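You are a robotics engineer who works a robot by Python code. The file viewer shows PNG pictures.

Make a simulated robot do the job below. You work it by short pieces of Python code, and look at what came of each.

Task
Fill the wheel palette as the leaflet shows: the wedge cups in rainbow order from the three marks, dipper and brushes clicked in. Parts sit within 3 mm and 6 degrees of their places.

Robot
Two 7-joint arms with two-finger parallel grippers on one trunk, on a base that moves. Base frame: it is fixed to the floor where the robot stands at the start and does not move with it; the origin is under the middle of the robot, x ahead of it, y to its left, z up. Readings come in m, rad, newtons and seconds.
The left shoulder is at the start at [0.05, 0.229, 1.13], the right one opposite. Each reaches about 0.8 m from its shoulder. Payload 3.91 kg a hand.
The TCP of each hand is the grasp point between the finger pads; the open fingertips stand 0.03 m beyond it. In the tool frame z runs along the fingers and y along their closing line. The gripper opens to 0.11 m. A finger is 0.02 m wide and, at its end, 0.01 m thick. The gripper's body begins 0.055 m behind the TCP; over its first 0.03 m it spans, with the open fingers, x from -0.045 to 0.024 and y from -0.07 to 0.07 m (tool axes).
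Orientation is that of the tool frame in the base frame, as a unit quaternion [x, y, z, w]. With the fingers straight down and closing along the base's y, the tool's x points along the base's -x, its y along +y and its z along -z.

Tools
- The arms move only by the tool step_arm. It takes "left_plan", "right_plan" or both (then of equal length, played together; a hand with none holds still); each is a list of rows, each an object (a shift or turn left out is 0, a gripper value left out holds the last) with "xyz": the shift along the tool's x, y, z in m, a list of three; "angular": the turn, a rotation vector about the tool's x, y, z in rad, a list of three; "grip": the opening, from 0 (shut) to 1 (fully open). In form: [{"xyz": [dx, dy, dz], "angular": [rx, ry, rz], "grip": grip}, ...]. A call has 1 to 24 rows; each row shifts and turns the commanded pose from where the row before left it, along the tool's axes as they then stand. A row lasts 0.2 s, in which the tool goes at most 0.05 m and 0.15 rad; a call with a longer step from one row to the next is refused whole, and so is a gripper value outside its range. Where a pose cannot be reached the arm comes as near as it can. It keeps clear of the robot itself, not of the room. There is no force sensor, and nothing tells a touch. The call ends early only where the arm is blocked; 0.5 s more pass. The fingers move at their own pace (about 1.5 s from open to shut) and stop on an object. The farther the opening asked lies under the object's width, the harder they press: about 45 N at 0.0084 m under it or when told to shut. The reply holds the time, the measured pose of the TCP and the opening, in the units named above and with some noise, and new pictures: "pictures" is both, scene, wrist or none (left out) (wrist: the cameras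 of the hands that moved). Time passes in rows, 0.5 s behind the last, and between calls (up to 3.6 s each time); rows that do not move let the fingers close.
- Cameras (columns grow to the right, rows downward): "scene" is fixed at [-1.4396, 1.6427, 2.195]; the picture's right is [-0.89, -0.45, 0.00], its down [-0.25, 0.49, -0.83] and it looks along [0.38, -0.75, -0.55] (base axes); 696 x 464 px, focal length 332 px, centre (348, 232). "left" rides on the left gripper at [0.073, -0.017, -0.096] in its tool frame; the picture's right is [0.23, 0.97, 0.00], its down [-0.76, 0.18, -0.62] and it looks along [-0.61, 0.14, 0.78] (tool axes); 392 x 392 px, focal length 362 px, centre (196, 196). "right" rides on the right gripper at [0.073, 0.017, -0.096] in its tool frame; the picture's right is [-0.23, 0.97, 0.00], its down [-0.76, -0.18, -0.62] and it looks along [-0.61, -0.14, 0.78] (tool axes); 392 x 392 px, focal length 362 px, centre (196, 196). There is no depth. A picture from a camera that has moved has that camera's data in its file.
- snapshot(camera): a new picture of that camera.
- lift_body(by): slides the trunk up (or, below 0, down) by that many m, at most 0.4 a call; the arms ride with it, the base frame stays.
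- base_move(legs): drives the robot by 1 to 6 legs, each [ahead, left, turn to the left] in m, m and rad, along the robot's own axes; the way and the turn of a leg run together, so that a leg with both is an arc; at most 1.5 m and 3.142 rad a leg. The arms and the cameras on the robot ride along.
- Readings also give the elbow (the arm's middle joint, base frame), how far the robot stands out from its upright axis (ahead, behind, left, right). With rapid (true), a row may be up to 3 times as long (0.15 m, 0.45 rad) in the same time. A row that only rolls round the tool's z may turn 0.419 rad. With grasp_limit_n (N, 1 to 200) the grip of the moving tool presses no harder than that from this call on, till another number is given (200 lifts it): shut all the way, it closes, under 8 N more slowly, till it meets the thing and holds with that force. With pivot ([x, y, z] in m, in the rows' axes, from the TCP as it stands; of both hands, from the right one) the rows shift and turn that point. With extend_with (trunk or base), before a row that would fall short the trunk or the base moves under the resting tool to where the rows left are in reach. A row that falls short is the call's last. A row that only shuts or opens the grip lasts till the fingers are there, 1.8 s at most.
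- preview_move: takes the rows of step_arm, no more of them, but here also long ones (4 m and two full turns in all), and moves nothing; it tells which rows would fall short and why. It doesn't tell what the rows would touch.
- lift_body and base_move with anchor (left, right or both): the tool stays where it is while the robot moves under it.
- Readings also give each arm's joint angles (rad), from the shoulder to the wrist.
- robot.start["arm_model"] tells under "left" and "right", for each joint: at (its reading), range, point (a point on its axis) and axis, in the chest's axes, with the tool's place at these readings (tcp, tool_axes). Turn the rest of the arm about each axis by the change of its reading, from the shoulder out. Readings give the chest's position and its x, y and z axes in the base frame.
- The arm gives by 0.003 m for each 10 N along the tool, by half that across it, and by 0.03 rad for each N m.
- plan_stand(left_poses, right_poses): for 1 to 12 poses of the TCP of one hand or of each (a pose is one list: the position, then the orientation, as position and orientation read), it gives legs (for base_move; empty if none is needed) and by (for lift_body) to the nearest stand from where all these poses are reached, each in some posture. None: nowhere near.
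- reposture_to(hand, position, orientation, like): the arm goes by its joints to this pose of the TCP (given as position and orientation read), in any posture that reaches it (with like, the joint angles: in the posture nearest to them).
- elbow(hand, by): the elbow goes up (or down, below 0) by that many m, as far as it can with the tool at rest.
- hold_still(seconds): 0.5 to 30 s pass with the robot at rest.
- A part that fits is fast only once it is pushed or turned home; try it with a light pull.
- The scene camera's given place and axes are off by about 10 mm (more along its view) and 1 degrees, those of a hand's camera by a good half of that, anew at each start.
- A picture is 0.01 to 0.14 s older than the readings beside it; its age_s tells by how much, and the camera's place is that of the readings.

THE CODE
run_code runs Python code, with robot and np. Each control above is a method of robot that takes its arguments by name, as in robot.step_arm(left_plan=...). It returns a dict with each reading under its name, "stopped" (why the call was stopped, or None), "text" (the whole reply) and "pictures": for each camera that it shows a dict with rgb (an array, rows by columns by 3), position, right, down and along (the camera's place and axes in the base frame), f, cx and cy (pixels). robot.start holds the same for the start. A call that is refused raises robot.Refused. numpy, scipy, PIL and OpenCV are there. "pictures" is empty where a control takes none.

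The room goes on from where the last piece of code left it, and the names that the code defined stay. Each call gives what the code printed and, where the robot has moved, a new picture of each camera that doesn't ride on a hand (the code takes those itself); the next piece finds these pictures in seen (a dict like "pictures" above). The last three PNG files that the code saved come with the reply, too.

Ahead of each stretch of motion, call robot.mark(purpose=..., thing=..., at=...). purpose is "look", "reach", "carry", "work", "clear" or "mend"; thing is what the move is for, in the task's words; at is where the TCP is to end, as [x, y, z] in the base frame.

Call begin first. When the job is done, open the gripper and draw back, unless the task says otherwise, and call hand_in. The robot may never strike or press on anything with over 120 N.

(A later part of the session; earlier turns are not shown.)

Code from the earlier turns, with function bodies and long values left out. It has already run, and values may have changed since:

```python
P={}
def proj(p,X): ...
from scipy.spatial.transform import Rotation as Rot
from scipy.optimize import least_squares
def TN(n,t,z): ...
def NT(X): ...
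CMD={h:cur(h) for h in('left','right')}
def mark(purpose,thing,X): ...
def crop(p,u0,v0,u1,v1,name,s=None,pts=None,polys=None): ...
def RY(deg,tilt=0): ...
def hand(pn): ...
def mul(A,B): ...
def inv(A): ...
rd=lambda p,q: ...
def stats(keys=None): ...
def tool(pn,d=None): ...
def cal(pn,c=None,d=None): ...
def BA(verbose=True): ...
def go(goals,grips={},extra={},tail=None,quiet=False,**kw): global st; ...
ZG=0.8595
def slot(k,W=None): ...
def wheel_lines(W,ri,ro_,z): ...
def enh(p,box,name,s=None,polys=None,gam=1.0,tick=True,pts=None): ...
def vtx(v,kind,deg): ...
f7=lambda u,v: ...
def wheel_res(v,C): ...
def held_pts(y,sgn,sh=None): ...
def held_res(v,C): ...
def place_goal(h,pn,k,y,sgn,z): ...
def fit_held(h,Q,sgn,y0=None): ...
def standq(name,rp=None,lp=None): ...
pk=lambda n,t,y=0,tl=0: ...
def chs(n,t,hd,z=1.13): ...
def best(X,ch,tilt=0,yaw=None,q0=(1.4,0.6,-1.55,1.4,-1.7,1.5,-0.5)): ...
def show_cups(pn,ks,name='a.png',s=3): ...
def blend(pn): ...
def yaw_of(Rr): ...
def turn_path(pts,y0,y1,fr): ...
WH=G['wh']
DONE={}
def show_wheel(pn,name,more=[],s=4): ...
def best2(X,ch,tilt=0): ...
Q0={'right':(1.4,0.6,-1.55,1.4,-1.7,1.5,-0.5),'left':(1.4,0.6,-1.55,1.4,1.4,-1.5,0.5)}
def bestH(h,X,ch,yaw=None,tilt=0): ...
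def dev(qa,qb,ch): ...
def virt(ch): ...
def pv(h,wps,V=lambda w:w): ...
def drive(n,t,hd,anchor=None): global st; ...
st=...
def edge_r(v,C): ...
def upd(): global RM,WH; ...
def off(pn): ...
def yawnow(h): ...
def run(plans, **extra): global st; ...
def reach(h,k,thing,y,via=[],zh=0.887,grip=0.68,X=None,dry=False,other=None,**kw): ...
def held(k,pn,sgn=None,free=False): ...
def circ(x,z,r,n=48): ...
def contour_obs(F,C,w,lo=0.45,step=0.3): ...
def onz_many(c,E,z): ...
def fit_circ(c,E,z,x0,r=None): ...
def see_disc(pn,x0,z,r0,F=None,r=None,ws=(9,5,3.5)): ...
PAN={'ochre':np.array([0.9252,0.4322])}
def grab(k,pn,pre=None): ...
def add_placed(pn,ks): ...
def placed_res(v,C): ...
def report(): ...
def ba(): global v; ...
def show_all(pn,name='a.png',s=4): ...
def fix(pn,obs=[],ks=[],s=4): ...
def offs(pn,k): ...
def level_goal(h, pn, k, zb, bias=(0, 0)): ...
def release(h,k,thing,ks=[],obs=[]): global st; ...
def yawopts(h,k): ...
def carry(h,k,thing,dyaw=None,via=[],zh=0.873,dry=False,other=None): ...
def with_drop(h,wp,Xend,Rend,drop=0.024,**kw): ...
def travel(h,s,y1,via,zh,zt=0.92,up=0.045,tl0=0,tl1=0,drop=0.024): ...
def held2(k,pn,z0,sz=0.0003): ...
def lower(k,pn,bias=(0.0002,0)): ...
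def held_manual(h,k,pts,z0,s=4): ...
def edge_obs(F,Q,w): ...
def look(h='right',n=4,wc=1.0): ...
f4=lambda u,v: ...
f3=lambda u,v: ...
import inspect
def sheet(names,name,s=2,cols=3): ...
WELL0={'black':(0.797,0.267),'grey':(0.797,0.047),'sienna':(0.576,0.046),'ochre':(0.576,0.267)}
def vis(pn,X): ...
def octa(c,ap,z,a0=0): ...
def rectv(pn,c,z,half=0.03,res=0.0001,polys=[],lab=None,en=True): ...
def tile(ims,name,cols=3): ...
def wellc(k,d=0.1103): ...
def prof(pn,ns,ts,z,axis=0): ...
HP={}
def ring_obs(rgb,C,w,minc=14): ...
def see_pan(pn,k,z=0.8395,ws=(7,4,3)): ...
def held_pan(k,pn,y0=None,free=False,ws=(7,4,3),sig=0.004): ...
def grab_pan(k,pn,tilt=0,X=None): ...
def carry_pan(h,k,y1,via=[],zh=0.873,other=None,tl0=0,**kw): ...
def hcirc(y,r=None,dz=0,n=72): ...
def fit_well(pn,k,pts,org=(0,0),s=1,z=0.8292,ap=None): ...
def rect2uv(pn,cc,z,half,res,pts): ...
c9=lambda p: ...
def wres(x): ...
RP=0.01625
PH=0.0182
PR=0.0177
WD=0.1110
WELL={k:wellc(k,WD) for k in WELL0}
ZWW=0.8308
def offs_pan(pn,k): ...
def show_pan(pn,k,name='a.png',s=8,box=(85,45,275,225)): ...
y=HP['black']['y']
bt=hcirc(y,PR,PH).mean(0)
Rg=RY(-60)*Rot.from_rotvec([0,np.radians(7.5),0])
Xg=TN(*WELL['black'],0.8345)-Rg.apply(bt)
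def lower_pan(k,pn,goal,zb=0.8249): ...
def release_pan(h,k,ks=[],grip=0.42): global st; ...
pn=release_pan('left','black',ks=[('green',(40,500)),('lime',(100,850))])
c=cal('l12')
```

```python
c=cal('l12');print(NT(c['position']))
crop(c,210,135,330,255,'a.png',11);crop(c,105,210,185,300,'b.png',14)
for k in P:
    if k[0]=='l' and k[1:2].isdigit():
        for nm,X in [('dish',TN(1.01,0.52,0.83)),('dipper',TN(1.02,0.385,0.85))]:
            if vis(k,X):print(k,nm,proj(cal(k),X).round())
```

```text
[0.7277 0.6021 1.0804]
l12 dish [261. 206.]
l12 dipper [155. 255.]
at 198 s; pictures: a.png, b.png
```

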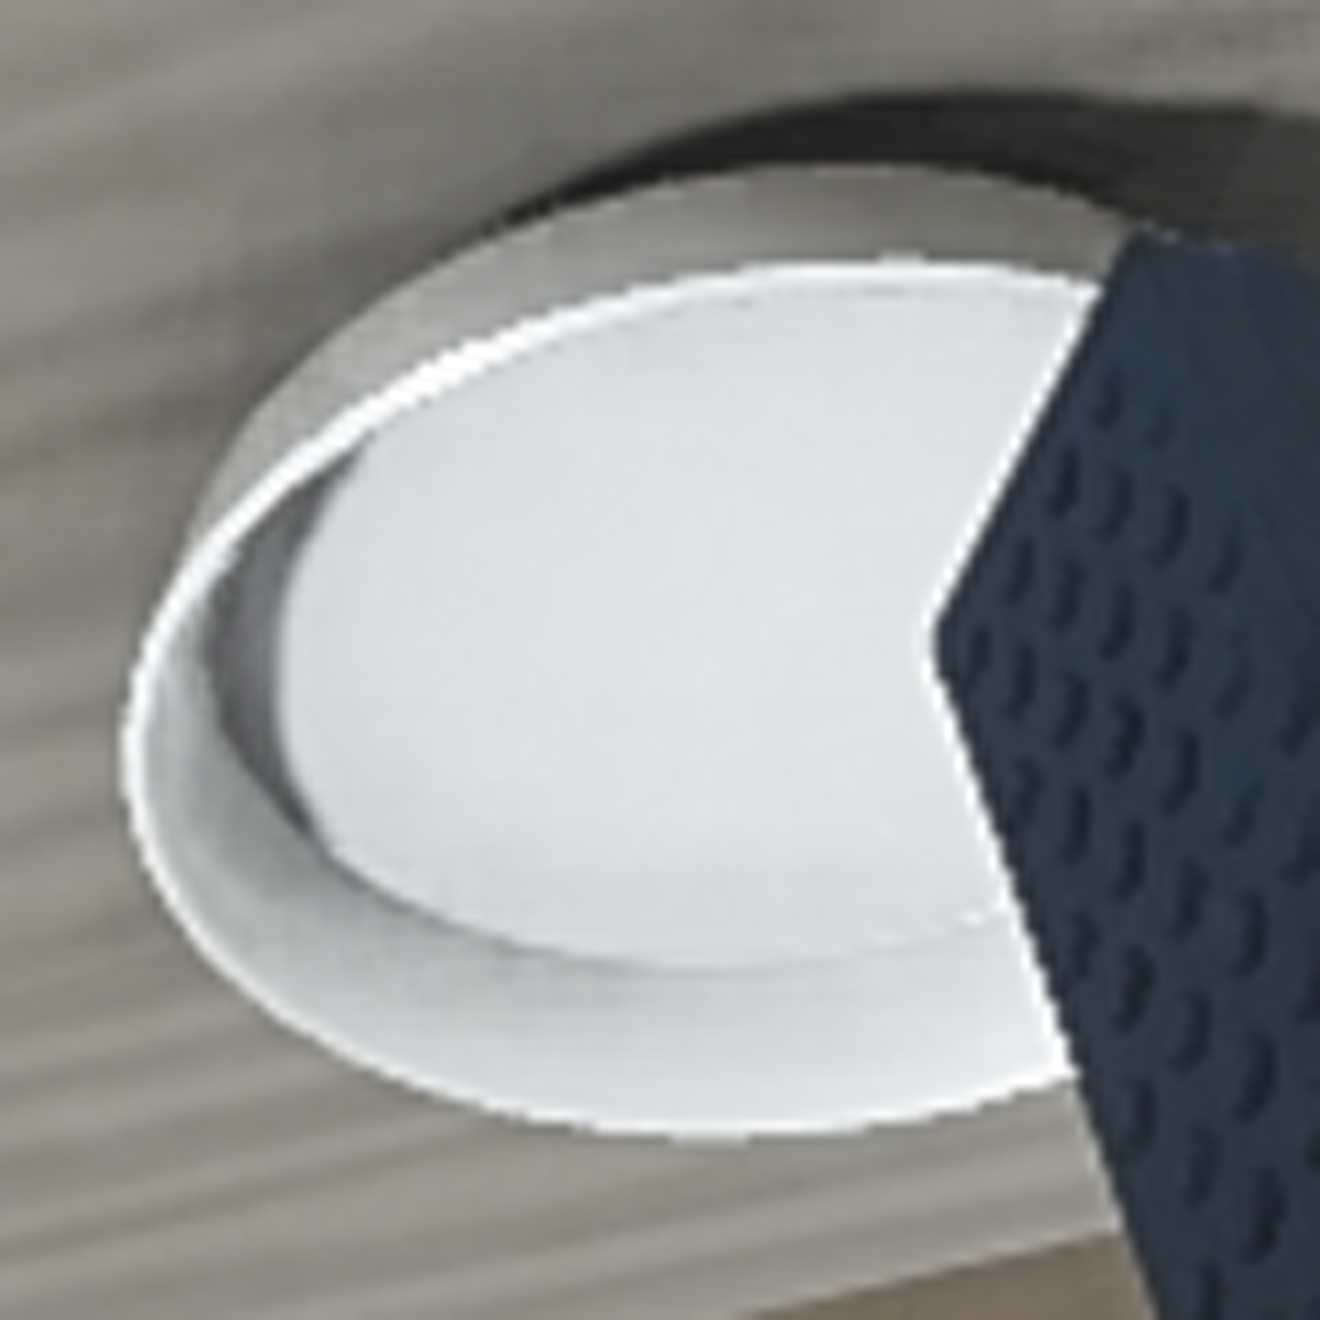

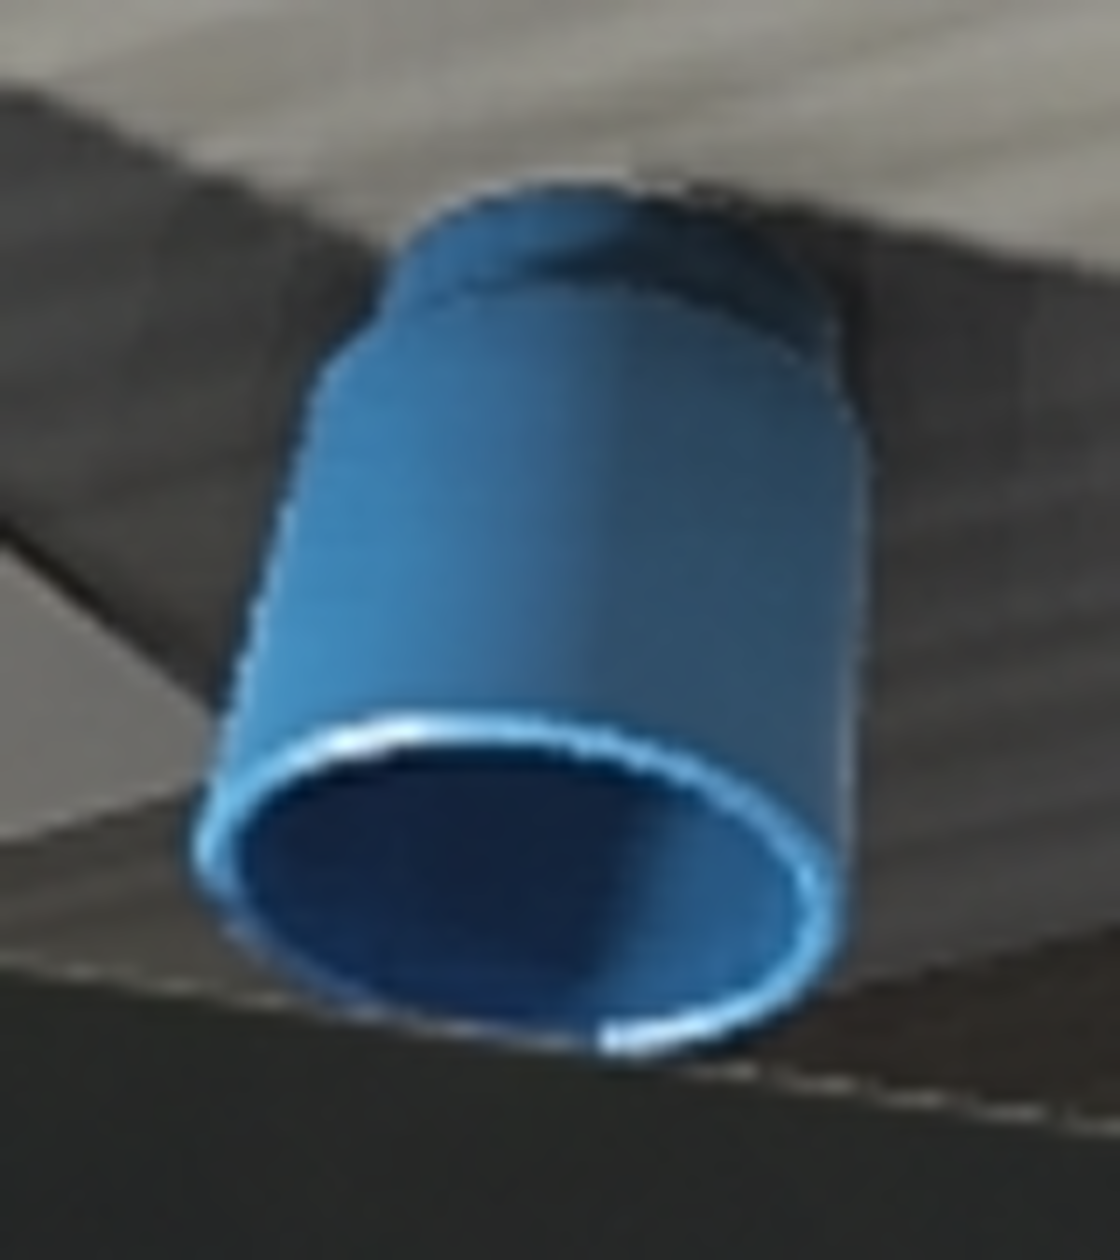

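```python
A=lambda p:np.array(p)/11+[210,135];B_=lambda p:np.array(p)/14+[105,210]
rim=A([(1080,285),(900,260),(700,272),(500,335),(350,408),(230,510),(140,660),(122,760),(150,880),(250,995),(400,1080),(560,1127),(720,1140),(900,1122),(1060,1080)])
bot=A([(1120,220),(1000,180),(860,163),(700,175),(550,207),(400,285),(270,400)])
flo=A([(210,690),(260,790),(340,865),(450,925),(580,958),(720,968),(860,955),(1000,915)])
sha=A([(530,205),(640,155),(760,115),(900,92),(1050,90),(1200,100),(1310,117)])
for z in (0.84,0.85,0.86):print('rim',z,fit_circ(c,rim,z,[1.01,0.52,0.05]))
for z in (0.825,0.835):print('bot',z,fit_circ(c,bot,z,[1.01,0.52,0.05]),'floor',fit_circ(c,flo,z,[1.01,0.52,0.05]))
print('shadow',fit_circ(c,sha,0.8207,[1.01,0.52,0.05]))
ps=np.array([(640,238),(720,260),(770,310),(787,370),(770,425),(720,460),(665,477)])/10+[100,140]
print('pan shadow',fit_circ(c,ps,0.8207,[0.92,0.44,0.0177],0.0177),PAN['ochre'])
top=B_([(195,850),(260,765),(400,715),(520,715),(680,755),(800,830),(843,915),(790,1000),(680,1045),(330,1000),(240,930)])
foot=B_([(392,270),(440,222),(510,190),(600,182),(700,200),(780,245),(830,320)])
bb=B_([(330,360),(420,305),(520,283),(620,283),(720,315),(810,365),(860,440)])
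print('foot',fit_circ(c,foot,0.8207,[1.02,0.385,0.02]))
for z in (0.83,0.835,0.84):print('body bottom',z,fit_circ(c,bb,z,[1.02,0.385,0.02]))
for z in (0.87,0.88,0.89):print('top',z,fit_circ(c,top,z,[1.02,0.385,0.02]))
```

```text
rim 0.84 (array([1.0026, 0.5429, 0.0593]), np.float64(0.19090030636830654))
rim 0.85 (array([0.9912, 0.5454, 0.0568]), np.float64(0.183475657433034))
rim 0.86 (array([0.9797, 0.5479, 0.0544]), np.float64(0.1758694554000531))
bot 0.825 (array([0.9968, 0.544 , 0.0511]), np.float64(0.03900007611902512)) floor (array([1.0016, 0.5431, 0.0515]), np.float64(0.10323990687434102))
bot 0.835 (array([0.9863, 0.5463, 0.0491]), np.float64(0.03692745596806102)) floor (array([0.9909, 0.5454, 0.0495]), np.float64(0.09967036052932823))
shadow (array([1.0127, 0.5537, 0.0661]), np.float64(0.07975288556483219))
pan shadow (array([0.9348, 0.4423, 0.0177]), np.float64(0.1615141400308981)) [0.9253 0.4324]
foot (array([1.0112, 0.3781, 0.0186]), np.float64(0.09056047690693403))
body bottom 0.83 (array([1.0165, 0.3735, 0.0239]), np.float64(0.14594942888764006))
body bottom 0.835 (array([1.0107, 0.3781, 0.0234]), np.float64(0.1460337532342426))
body bottom 0.84 (array([1.0049, 0.3827, 0.0229]), np.float64(0.14607392306568295))
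top 0.87 (array([1.0212, 0.3701, 0.0266]), np.float64(0.2098893334365609))
top 0.88 (array([1.0072, 0.3812, 0.0254]), np.float64(0.2040602118702703))
top 0.89 (array([0.9933, 0.3922, 0.0241]), np.float64(0.19810217170870142))
at 198 s; pictures: none, as the robot has not moved
```

```python
DISH=np.array([0.9912,0.5454]);DIP=np.array([1.011,0.378])
def see_pan(pn,k,z=0.8389,ws=(7,4,3)):
    c=cal(pn);x=np.array([*PAN[k],RP])
    for w in ws:
        E=ring_obs(c['rgb'],proj(c,circ(x,z,RP,72)),w);x,e=fit_circ(c,E,z,x,RP)
    x2,e2=fit_circ(c,E,z,x);print(k,x[:2],'moved',((x[:2]-PAN[k])*1000).round(1),'n',len(E),'res mm',round(e,3),'free r',x2[2].round(5));PAN[k]=x[:2];return E
pn=reach('left','ochre','ochre round pan',-20,X=PAN['ochre'],grip=0.53,tl0=-7.5,via=[(0.84,0.36)])
if pn:
    see_pan(pn,'ochre');c=cal(pn);crop(c,0,0,392,300,'a.png',4,polys=[proj(c,circ(PAN['ochre'],0.8389,RP))])
```

```text
turn 40 9 every row is in reach
left NT [0.9258 0.4334 0.8872] err [0.1253 1.0797 0.2   ] rot err [-0.12  0.11 -0.  ] w 0.0586 j [1.367, 0.654, -1.306, 0.819, 1.36, -1.562, -0.01] elb [0.6355 0.5165 1.0869]
t 200.1 stopped None chest z 1.1336
l38 pic [ 0.3 -0.5  0.2] [0.03 0.07 0.1 ] read [0.5 0.9 0.2] [-0.06  0.15 -0.  ]
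ochre [0.9265 0.4321] moved [ 1.2 -0.3] n 72 res mm 0.081 free r 0.0163
at 200 s; pictures: scene, a.png
```

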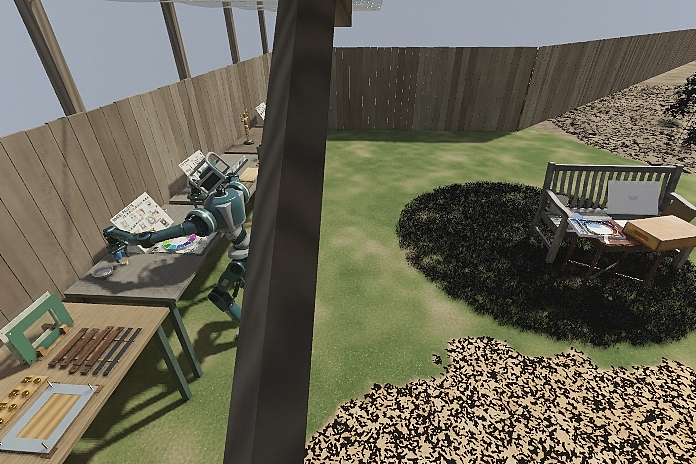

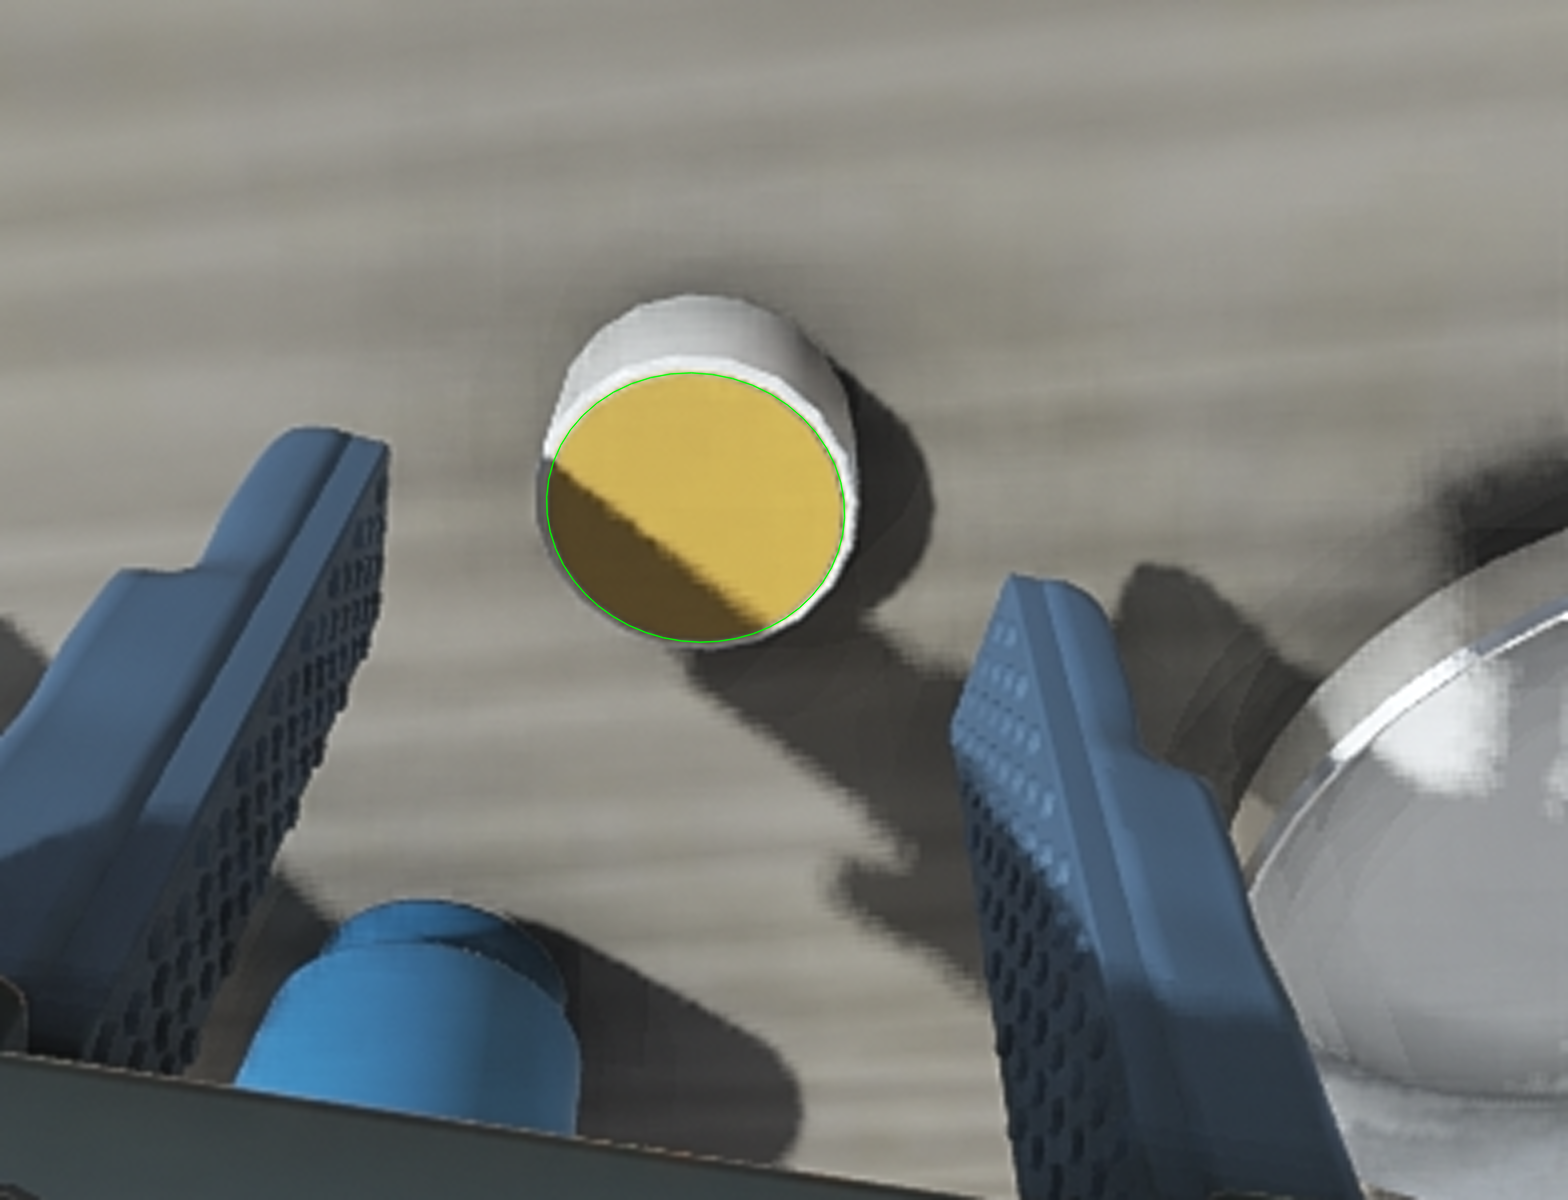

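```python
def grab_pan(k,pn,tilt=0,X=None):
    h=hand(pn);dX,dR=off(pn);Rg=RY(yawnow(h),tilt);top=TN(*PAN[k],0.8389);X=TN(*PAN[k],ZG) if X is None else X
    go({h:[(X+dX,dR*Rg)]},vmax=0.015,tail={h:[{'grip':0.0}]},extra=dict(grasp_limit_n=20))
    pn=look(h,wc=2);assert 0.030<st[h+'_grip_width']<0.038
    held_pan(k,pn,[*Rg.inv().apply(top-X),0,(Rg.inv()*RY(yawnow(h))).as_rotvec()[1]]);HP[k]['g']=dict(HP[k]);return pn
pn=grab_pan('ochre',pn)
pn=carry_pan('left','ochre',-50,zh=0.8745)
show_all(pn,'b.png')
```

```text
left NT [0.9271 0.4323 0.8595] err [0.4899 0.4145 0.    ] rot err [ 0.08 -0.16  0.14] w 0.0348 j [1.321, 0.634, -1.304, 0.782, 1.346, -1.508, -0.024] elb [0.6378 0.5074 1.0724]
t 202.6 stopped None chest z 1.1336
l39 pic [-0.1 -0.9  0.4] [-0.02 -0.17  0.06] read [0.6 0.2 0. ] [ 0.01 -0.18  0.14]
held ochre [ 1.12 -0.04 20.29] [ 0.05 -0.14] n 72 res mm 0.13
turn -30 14 every row is in reach
left NT [0.5755 0.2669 0.8752] err [-1.2631  0.0108  0.2089] rot err [ 0.11 -0.03  0.18] w 0.0348 j [1.136, 0.829, -1.407, 2.377, 1.251, -1.669, 0.834] elb [0.5947 0.5629 1.0435]
t 205.8 stopped None chest z 1.1337
l40 pic [-1.2 -0.3 -0.7] [ 0.09 -0.05  0.21] read [-1.2  0.5  0.2] [ 0.09 -0.07  0.18]
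held ochre [ 1.47 -0.12 20.03] [-0.01  0.83] n 71 res mm 0.191
in-hand shift px 0.7
at 206 s; pictures: scene, a.png, b.png
```

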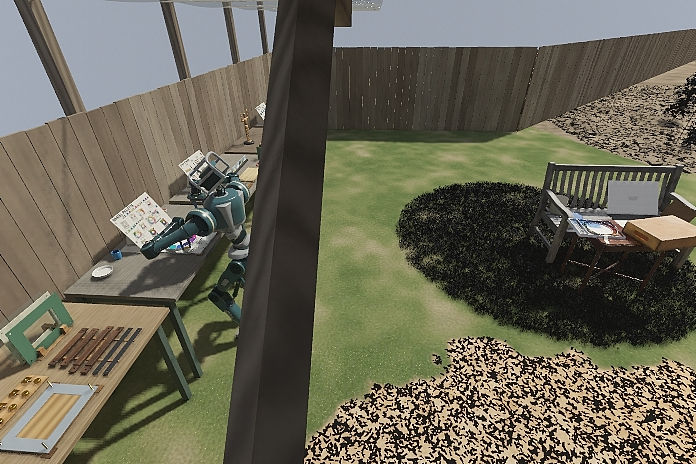

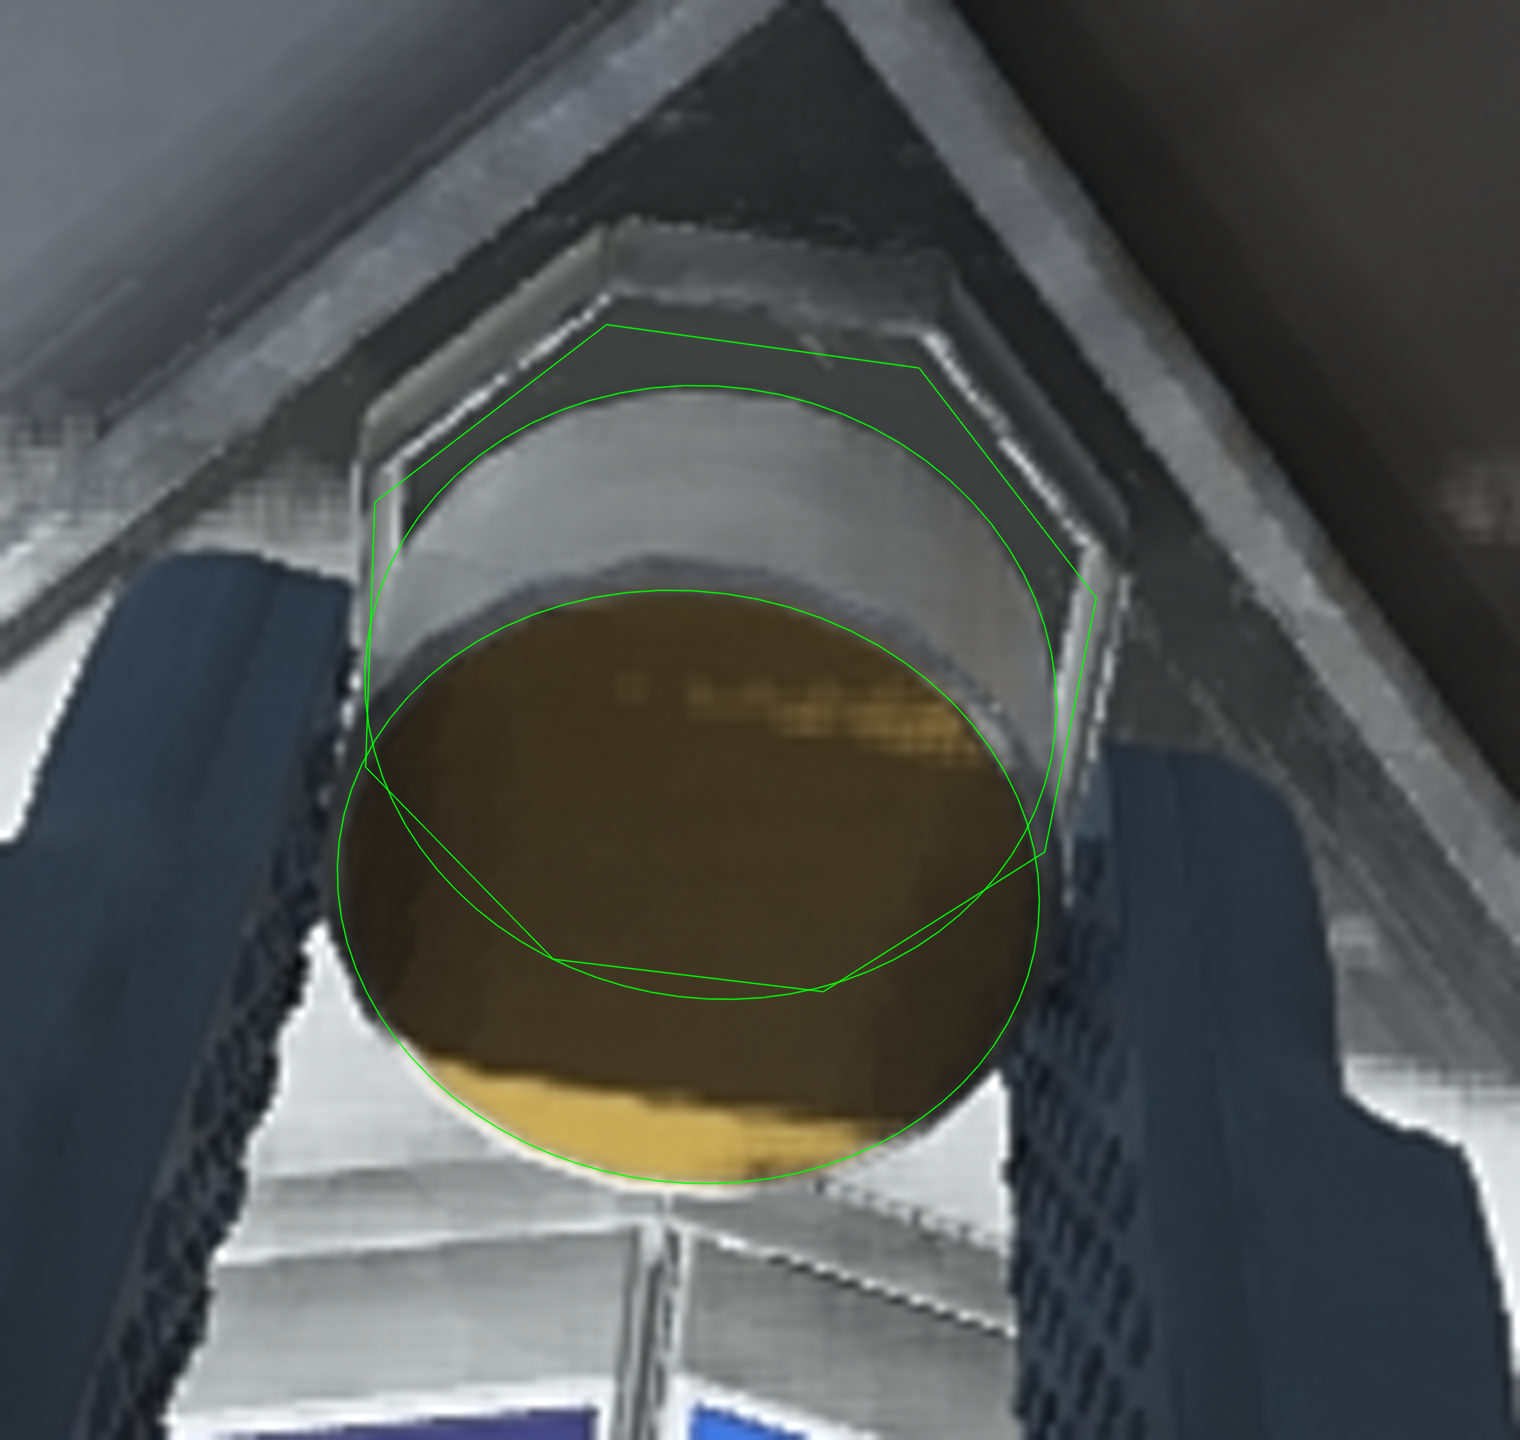

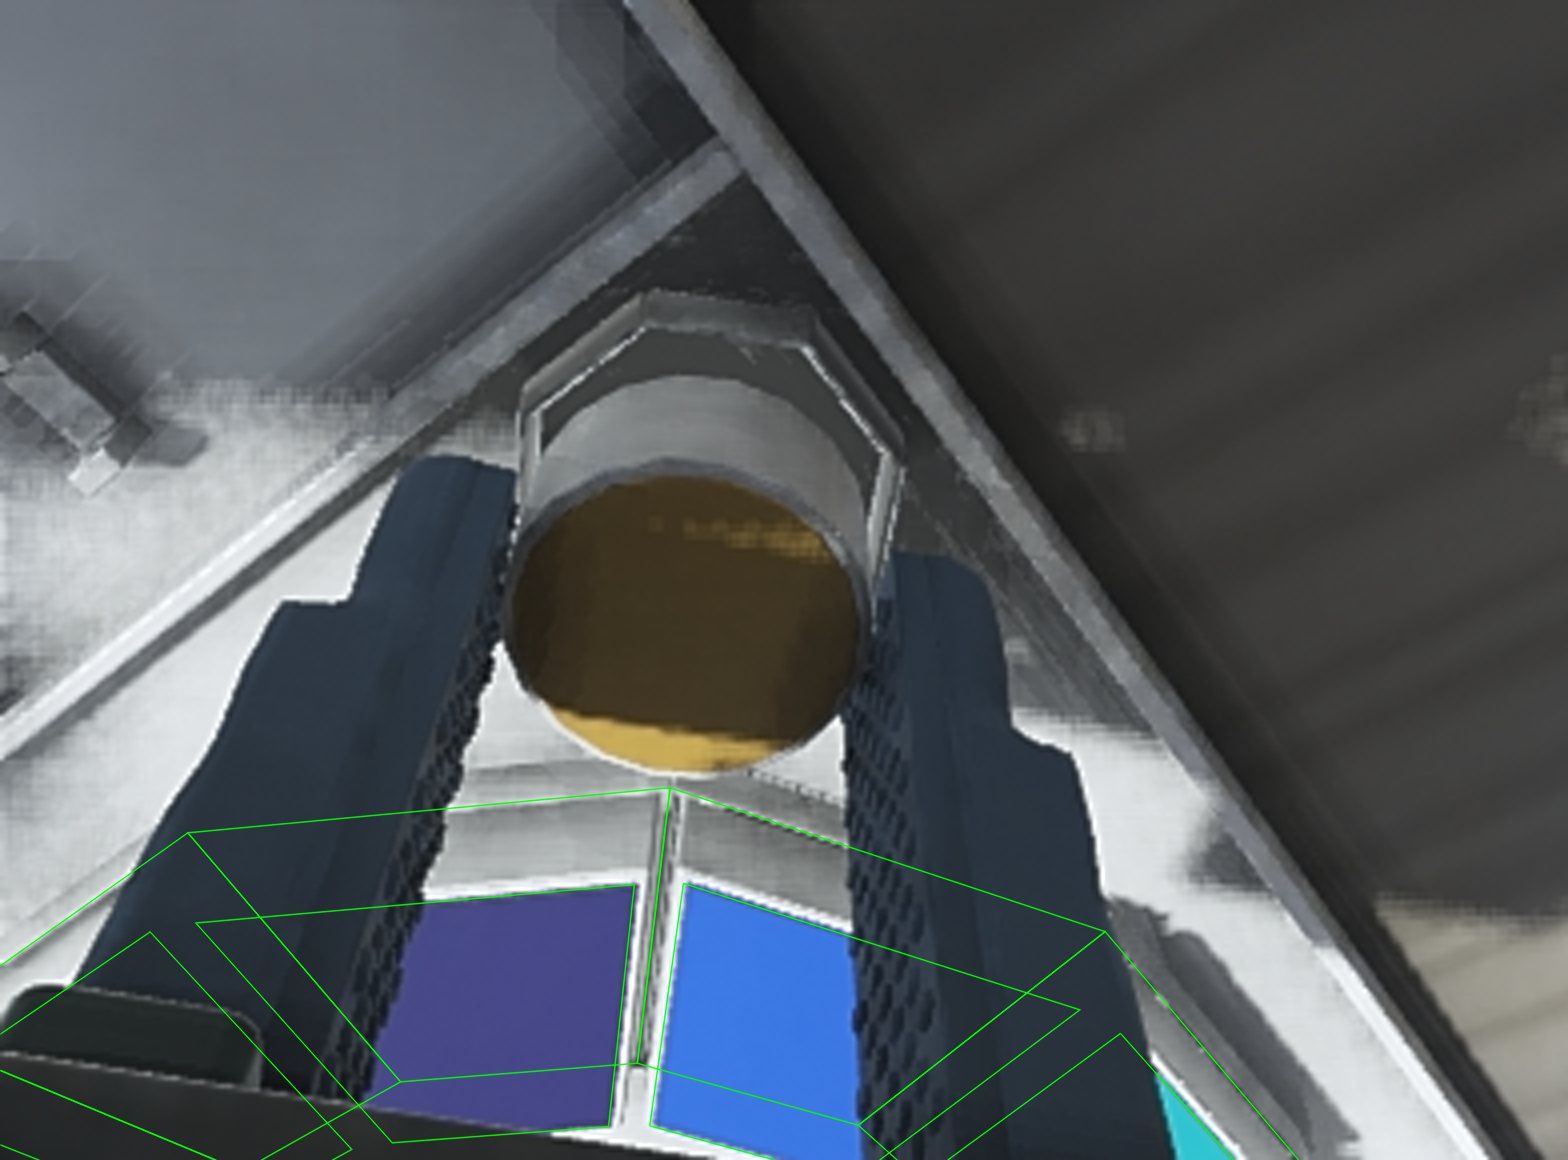

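```python
fix(pn,ks=[('navy',(540,1000)),('blue',(770,1020))])
HP['ochre']['y']=(HP['ochre']['y']+2*HP['ochre']['g']['y'])/3
offs_pan(pn,'ochre')
c8=lambda p:np.array(p)/8+[85,45]
def well_here(pn,k,ed,ap=0.0189,thk=0.0013,zt=0.8299,zf=0.8233):
    def f(x):
        r=[]
        for dg,io,tb,uv in ed:
            a=WH[2]+np.radians(dg);W=onz_many(cal(pn),c8(uv),zt if tb=='t' else zf)[:,:2]
            r+=list((W-x[:2])@[np.cos(a),np.sin(a)]-ap-(thk if io=='o' else 0))
        return np.array(r)
    o=least_squares(lambda x:f(x)/0.0003,WELL[k],x_scale=0.001,loss='soft_l1');print('well shift mm',((o.x-WELL[k])*1000).round(2),'res',(f(o.x)*1000).round(2));return o.x
ed=[(135,'i','t',[(640,303),(900,335)]),(180,'i','t',[(430,447),(590,317)]),(90,'i','t',[(950,375),(1060,525)]),(135,'o','b',[(650,222),(920,252)]),(180,'o','b',[(390,393),(580,243)]),(90,'o','b',[(970,300),(1110,490)]),
    (-135,'o','t',[(357,480),(353,570)]),(45,'o','t',[(1125,600),(1103,720)]),(-135,'i','b',[(402,480),(402,530)]),(45,'i','b',[(1076,590),(1060,670)])]
goal=well_here(pn,'ochre',ed)
```

```text
pose fix [-0.35 -0.17  0.22] [-0.   -0.02 -0.  ] res px [] edges [('navy', 18), ('blue', 18)] 0.28
bottom off well mm [-1.23  0.06] z 0.8366 0.8367
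well shift mm [-0.79  0.63] res [-0.21  0.01 -0.41 -0.14 -0.26 -0.45  0.18  0.6   0.16  0.21  0.12  0.03 -0.16 -0.09 -0.09  0.08 -0.36 -0.47 -0.55 -0.56]
at 206 s; pictures: none, as the robot has not moved
```

```python
held_pan('ochre',pn,sig=0.05);HP['ochre']['y']=(HP['ochre']['y']+2*HP['ochre']['g']['y'])/3
pn,ok=lower_pan('ochre',pn,goal,0.8250)
KS=[('navy',(540,1060)),('blue',(770,1080))]
fix(pn,ks=KS);offs_pan(pn,'ochre');show_pan(pn,'ochre')
Xp,Rt=tool(pn);zb=(hcirc(HP['ochre']['y'],PR,PH)@Rt.T+Xp)[:,2].max()
if ok and zb<0.8272:pn=release_pan('left','ochre',ks=KS)
```

```text
held ochre [ 3.23 -0.44 17.09] [-0.02  3.72] n 69 res mm 0.177
move [  1.1  -0.  -12.6]
left NT [0.5768 0.2661 0.8645] err [-0.0444 -0.4515  2.2971] rot err [0.01 0.11 0.04] w 0.0348 j [1.115, 0.833, -1.424, 2.363, 1.22, -1.651, 0.82] elb [0.5967 0.5635 1.0374]
t 206.9 stopped None chest z 1.134
l41 pic [-1.8  0.7  0.9] [ 0.14 -0.06  0.21] read [-0.2 -0.4  2.3] [0.05 0.1  0.04]
held ochre [ 1.17  0.07 20.38] [-0.    0.68] n 72 res mm 0.12
slip px 2.3
pose fix [ 0.38 -0.5   0.12] [ 0.02 -0.01 -0.01] res px [] edges [('navy', 12), ('blue', 12)] 0.16
bottom off well mm [ 0.21 -0.08] z 0.8242 0.8246
at 207 s; pictures: scene, a.png
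```

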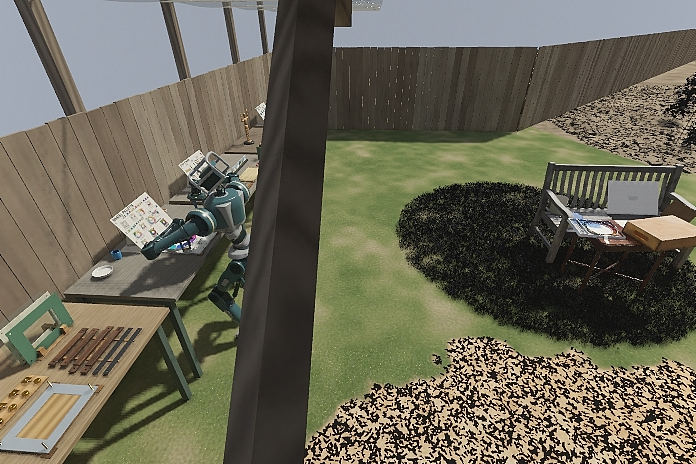

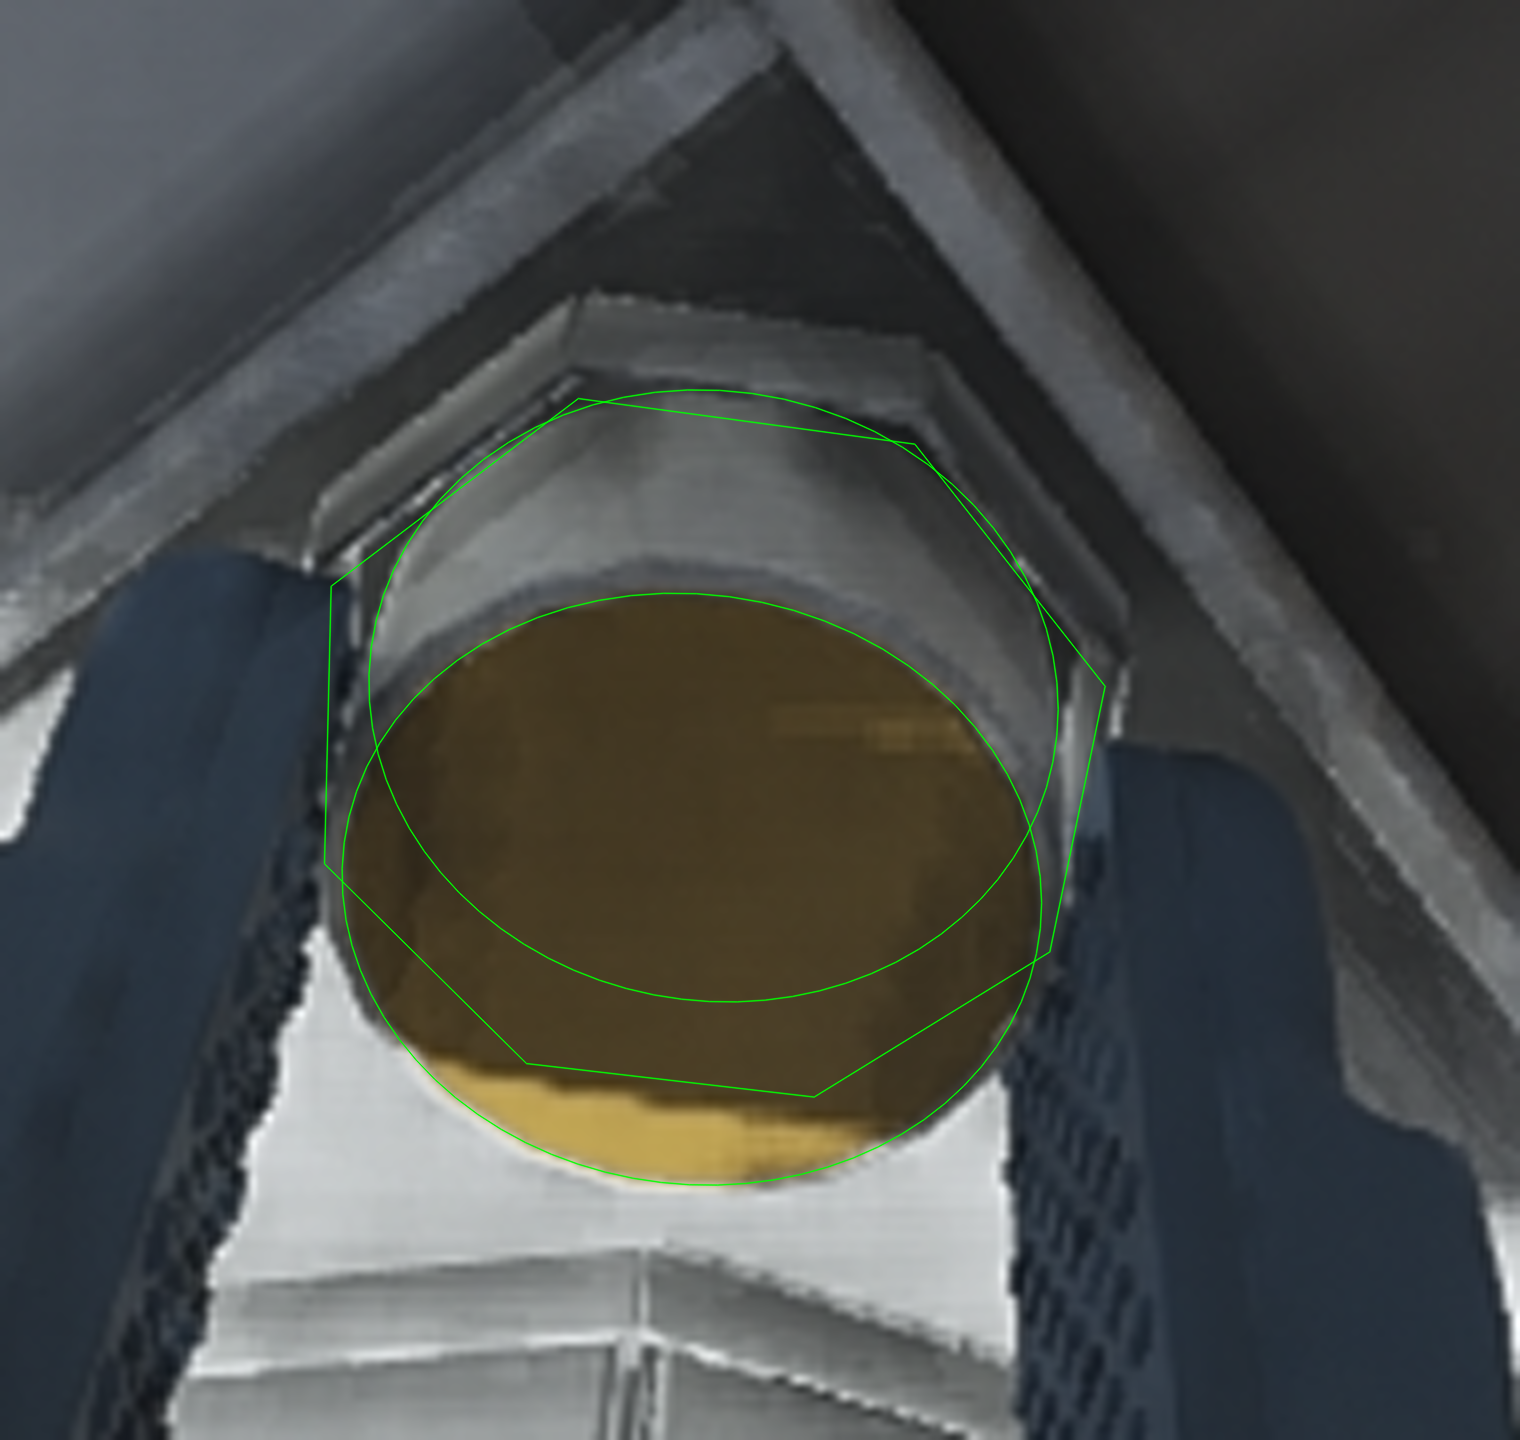

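```python
pn=release_pan('left','ochre',ks=KS)
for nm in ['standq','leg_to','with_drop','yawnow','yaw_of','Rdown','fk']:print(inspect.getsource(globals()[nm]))
print(st['stands out'],st['trunk travel left (down, up)'],Q0)
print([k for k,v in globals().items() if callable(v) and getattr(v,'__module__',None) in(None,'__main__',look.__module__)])
```

```text
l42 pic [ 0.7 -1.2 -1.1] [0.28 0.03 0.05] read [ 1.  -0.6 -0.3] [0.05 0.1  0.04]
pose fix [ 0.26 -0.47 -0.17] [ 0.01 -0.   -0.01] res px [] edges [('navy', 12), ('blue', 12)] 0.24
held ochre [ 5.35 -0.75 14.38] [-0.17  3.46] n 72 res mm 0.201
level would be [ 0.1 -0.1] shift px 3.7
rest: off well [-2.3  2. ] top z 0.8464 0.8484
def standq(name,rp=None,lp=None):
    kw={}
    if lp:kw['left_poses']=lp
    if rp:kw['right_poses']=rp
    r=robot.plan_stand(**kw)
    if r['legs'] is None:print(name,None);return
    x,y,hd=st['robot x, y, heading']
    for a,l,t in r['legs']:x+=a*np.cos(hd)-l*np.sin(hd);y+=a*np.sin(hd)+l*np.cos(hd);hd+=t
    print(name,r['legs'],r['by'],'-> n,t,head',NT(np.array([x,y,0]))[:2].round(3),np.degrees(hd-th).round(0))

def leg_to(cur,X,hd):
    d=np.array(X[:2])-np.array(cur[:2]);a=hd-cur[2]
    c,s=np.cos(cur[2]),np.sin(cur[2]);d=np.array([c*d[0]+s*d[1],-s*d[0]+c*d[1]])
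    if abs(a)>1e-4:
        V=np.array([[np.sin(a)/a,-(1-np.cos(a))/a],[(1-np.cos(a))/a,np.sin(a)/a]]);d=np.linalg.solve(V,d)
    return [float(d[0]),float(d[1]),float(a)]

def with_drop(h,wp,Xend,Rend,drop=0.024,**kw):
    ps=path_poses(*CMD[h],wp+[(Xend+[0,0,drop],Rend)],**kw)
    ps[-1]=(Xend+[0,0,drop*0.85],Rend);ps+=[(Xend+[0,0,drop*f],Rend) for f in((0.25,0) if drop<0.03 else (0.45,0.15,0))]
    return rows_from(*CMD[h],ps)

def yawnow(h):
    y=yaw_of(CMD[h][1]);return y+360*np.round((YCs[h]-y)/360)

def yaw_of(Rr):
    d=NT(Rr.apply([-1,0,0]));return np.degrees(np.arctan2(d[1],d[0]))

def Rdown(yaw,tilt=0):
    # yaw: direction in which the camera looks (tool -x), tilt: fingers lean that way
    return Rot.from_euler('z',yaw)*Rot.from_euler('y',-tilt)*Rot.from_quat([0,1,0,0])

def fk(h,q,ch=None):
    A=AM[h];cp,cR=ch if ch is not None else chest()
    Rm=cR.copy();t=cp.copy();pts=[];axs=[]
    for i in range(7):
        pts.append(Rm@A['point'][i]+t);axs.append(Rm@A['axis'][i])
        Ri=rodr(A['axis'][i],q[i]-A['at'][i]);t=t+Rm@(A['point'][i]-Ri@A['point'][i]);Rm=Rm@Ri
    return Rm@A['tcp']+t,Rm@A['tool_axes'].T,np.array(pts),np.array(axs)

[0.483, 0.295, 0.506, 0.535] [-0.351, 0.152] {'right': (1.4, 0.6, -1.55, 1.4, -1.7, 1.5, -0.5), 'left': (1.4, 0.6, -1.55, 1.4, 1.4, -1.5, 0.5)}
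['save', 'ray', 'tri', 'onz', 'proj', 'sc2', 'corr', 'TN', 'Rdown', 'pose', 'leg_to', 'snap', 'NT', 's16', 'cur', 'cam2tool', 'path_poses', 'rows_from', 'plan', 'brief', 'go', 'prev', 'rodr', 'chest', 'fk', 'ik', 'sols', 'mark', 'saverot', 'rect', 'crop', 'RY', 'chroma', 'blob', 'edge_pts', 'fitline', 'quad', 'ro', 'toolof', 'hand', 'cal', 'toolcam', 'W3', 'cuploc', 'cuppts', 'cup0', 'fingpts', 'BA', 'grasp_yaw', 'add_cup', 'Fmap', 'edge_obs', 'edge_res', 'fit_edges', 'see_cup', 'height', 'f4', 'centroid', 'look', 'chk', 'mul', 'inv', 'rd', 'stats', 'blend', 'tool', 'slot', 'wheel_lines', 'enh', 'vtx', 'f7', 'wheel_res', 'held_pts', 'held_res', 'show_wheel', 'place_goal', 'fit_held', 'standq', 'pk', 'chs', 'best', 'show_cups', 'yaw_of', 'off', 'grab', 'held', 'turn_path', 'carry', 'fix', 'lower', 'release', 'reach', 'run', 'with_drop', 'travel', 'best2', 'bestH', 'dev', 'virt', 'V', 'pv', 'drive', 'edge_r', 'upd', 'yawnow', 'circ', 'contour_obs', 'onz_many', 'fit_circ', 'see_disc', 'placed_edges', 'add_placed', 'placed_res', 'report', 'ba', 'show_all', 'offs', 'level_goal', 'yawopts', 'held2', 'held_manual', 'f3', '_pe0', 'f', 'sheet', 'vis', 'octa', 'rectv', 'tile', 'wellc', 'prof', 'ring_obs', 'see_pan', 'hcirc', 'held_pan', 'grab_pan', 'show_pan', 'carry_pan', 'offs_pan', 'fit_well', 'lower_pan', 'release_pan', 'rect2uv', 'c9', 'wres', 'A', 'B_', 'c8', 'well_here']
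at 208 s; pictures: scene, rel.png
```

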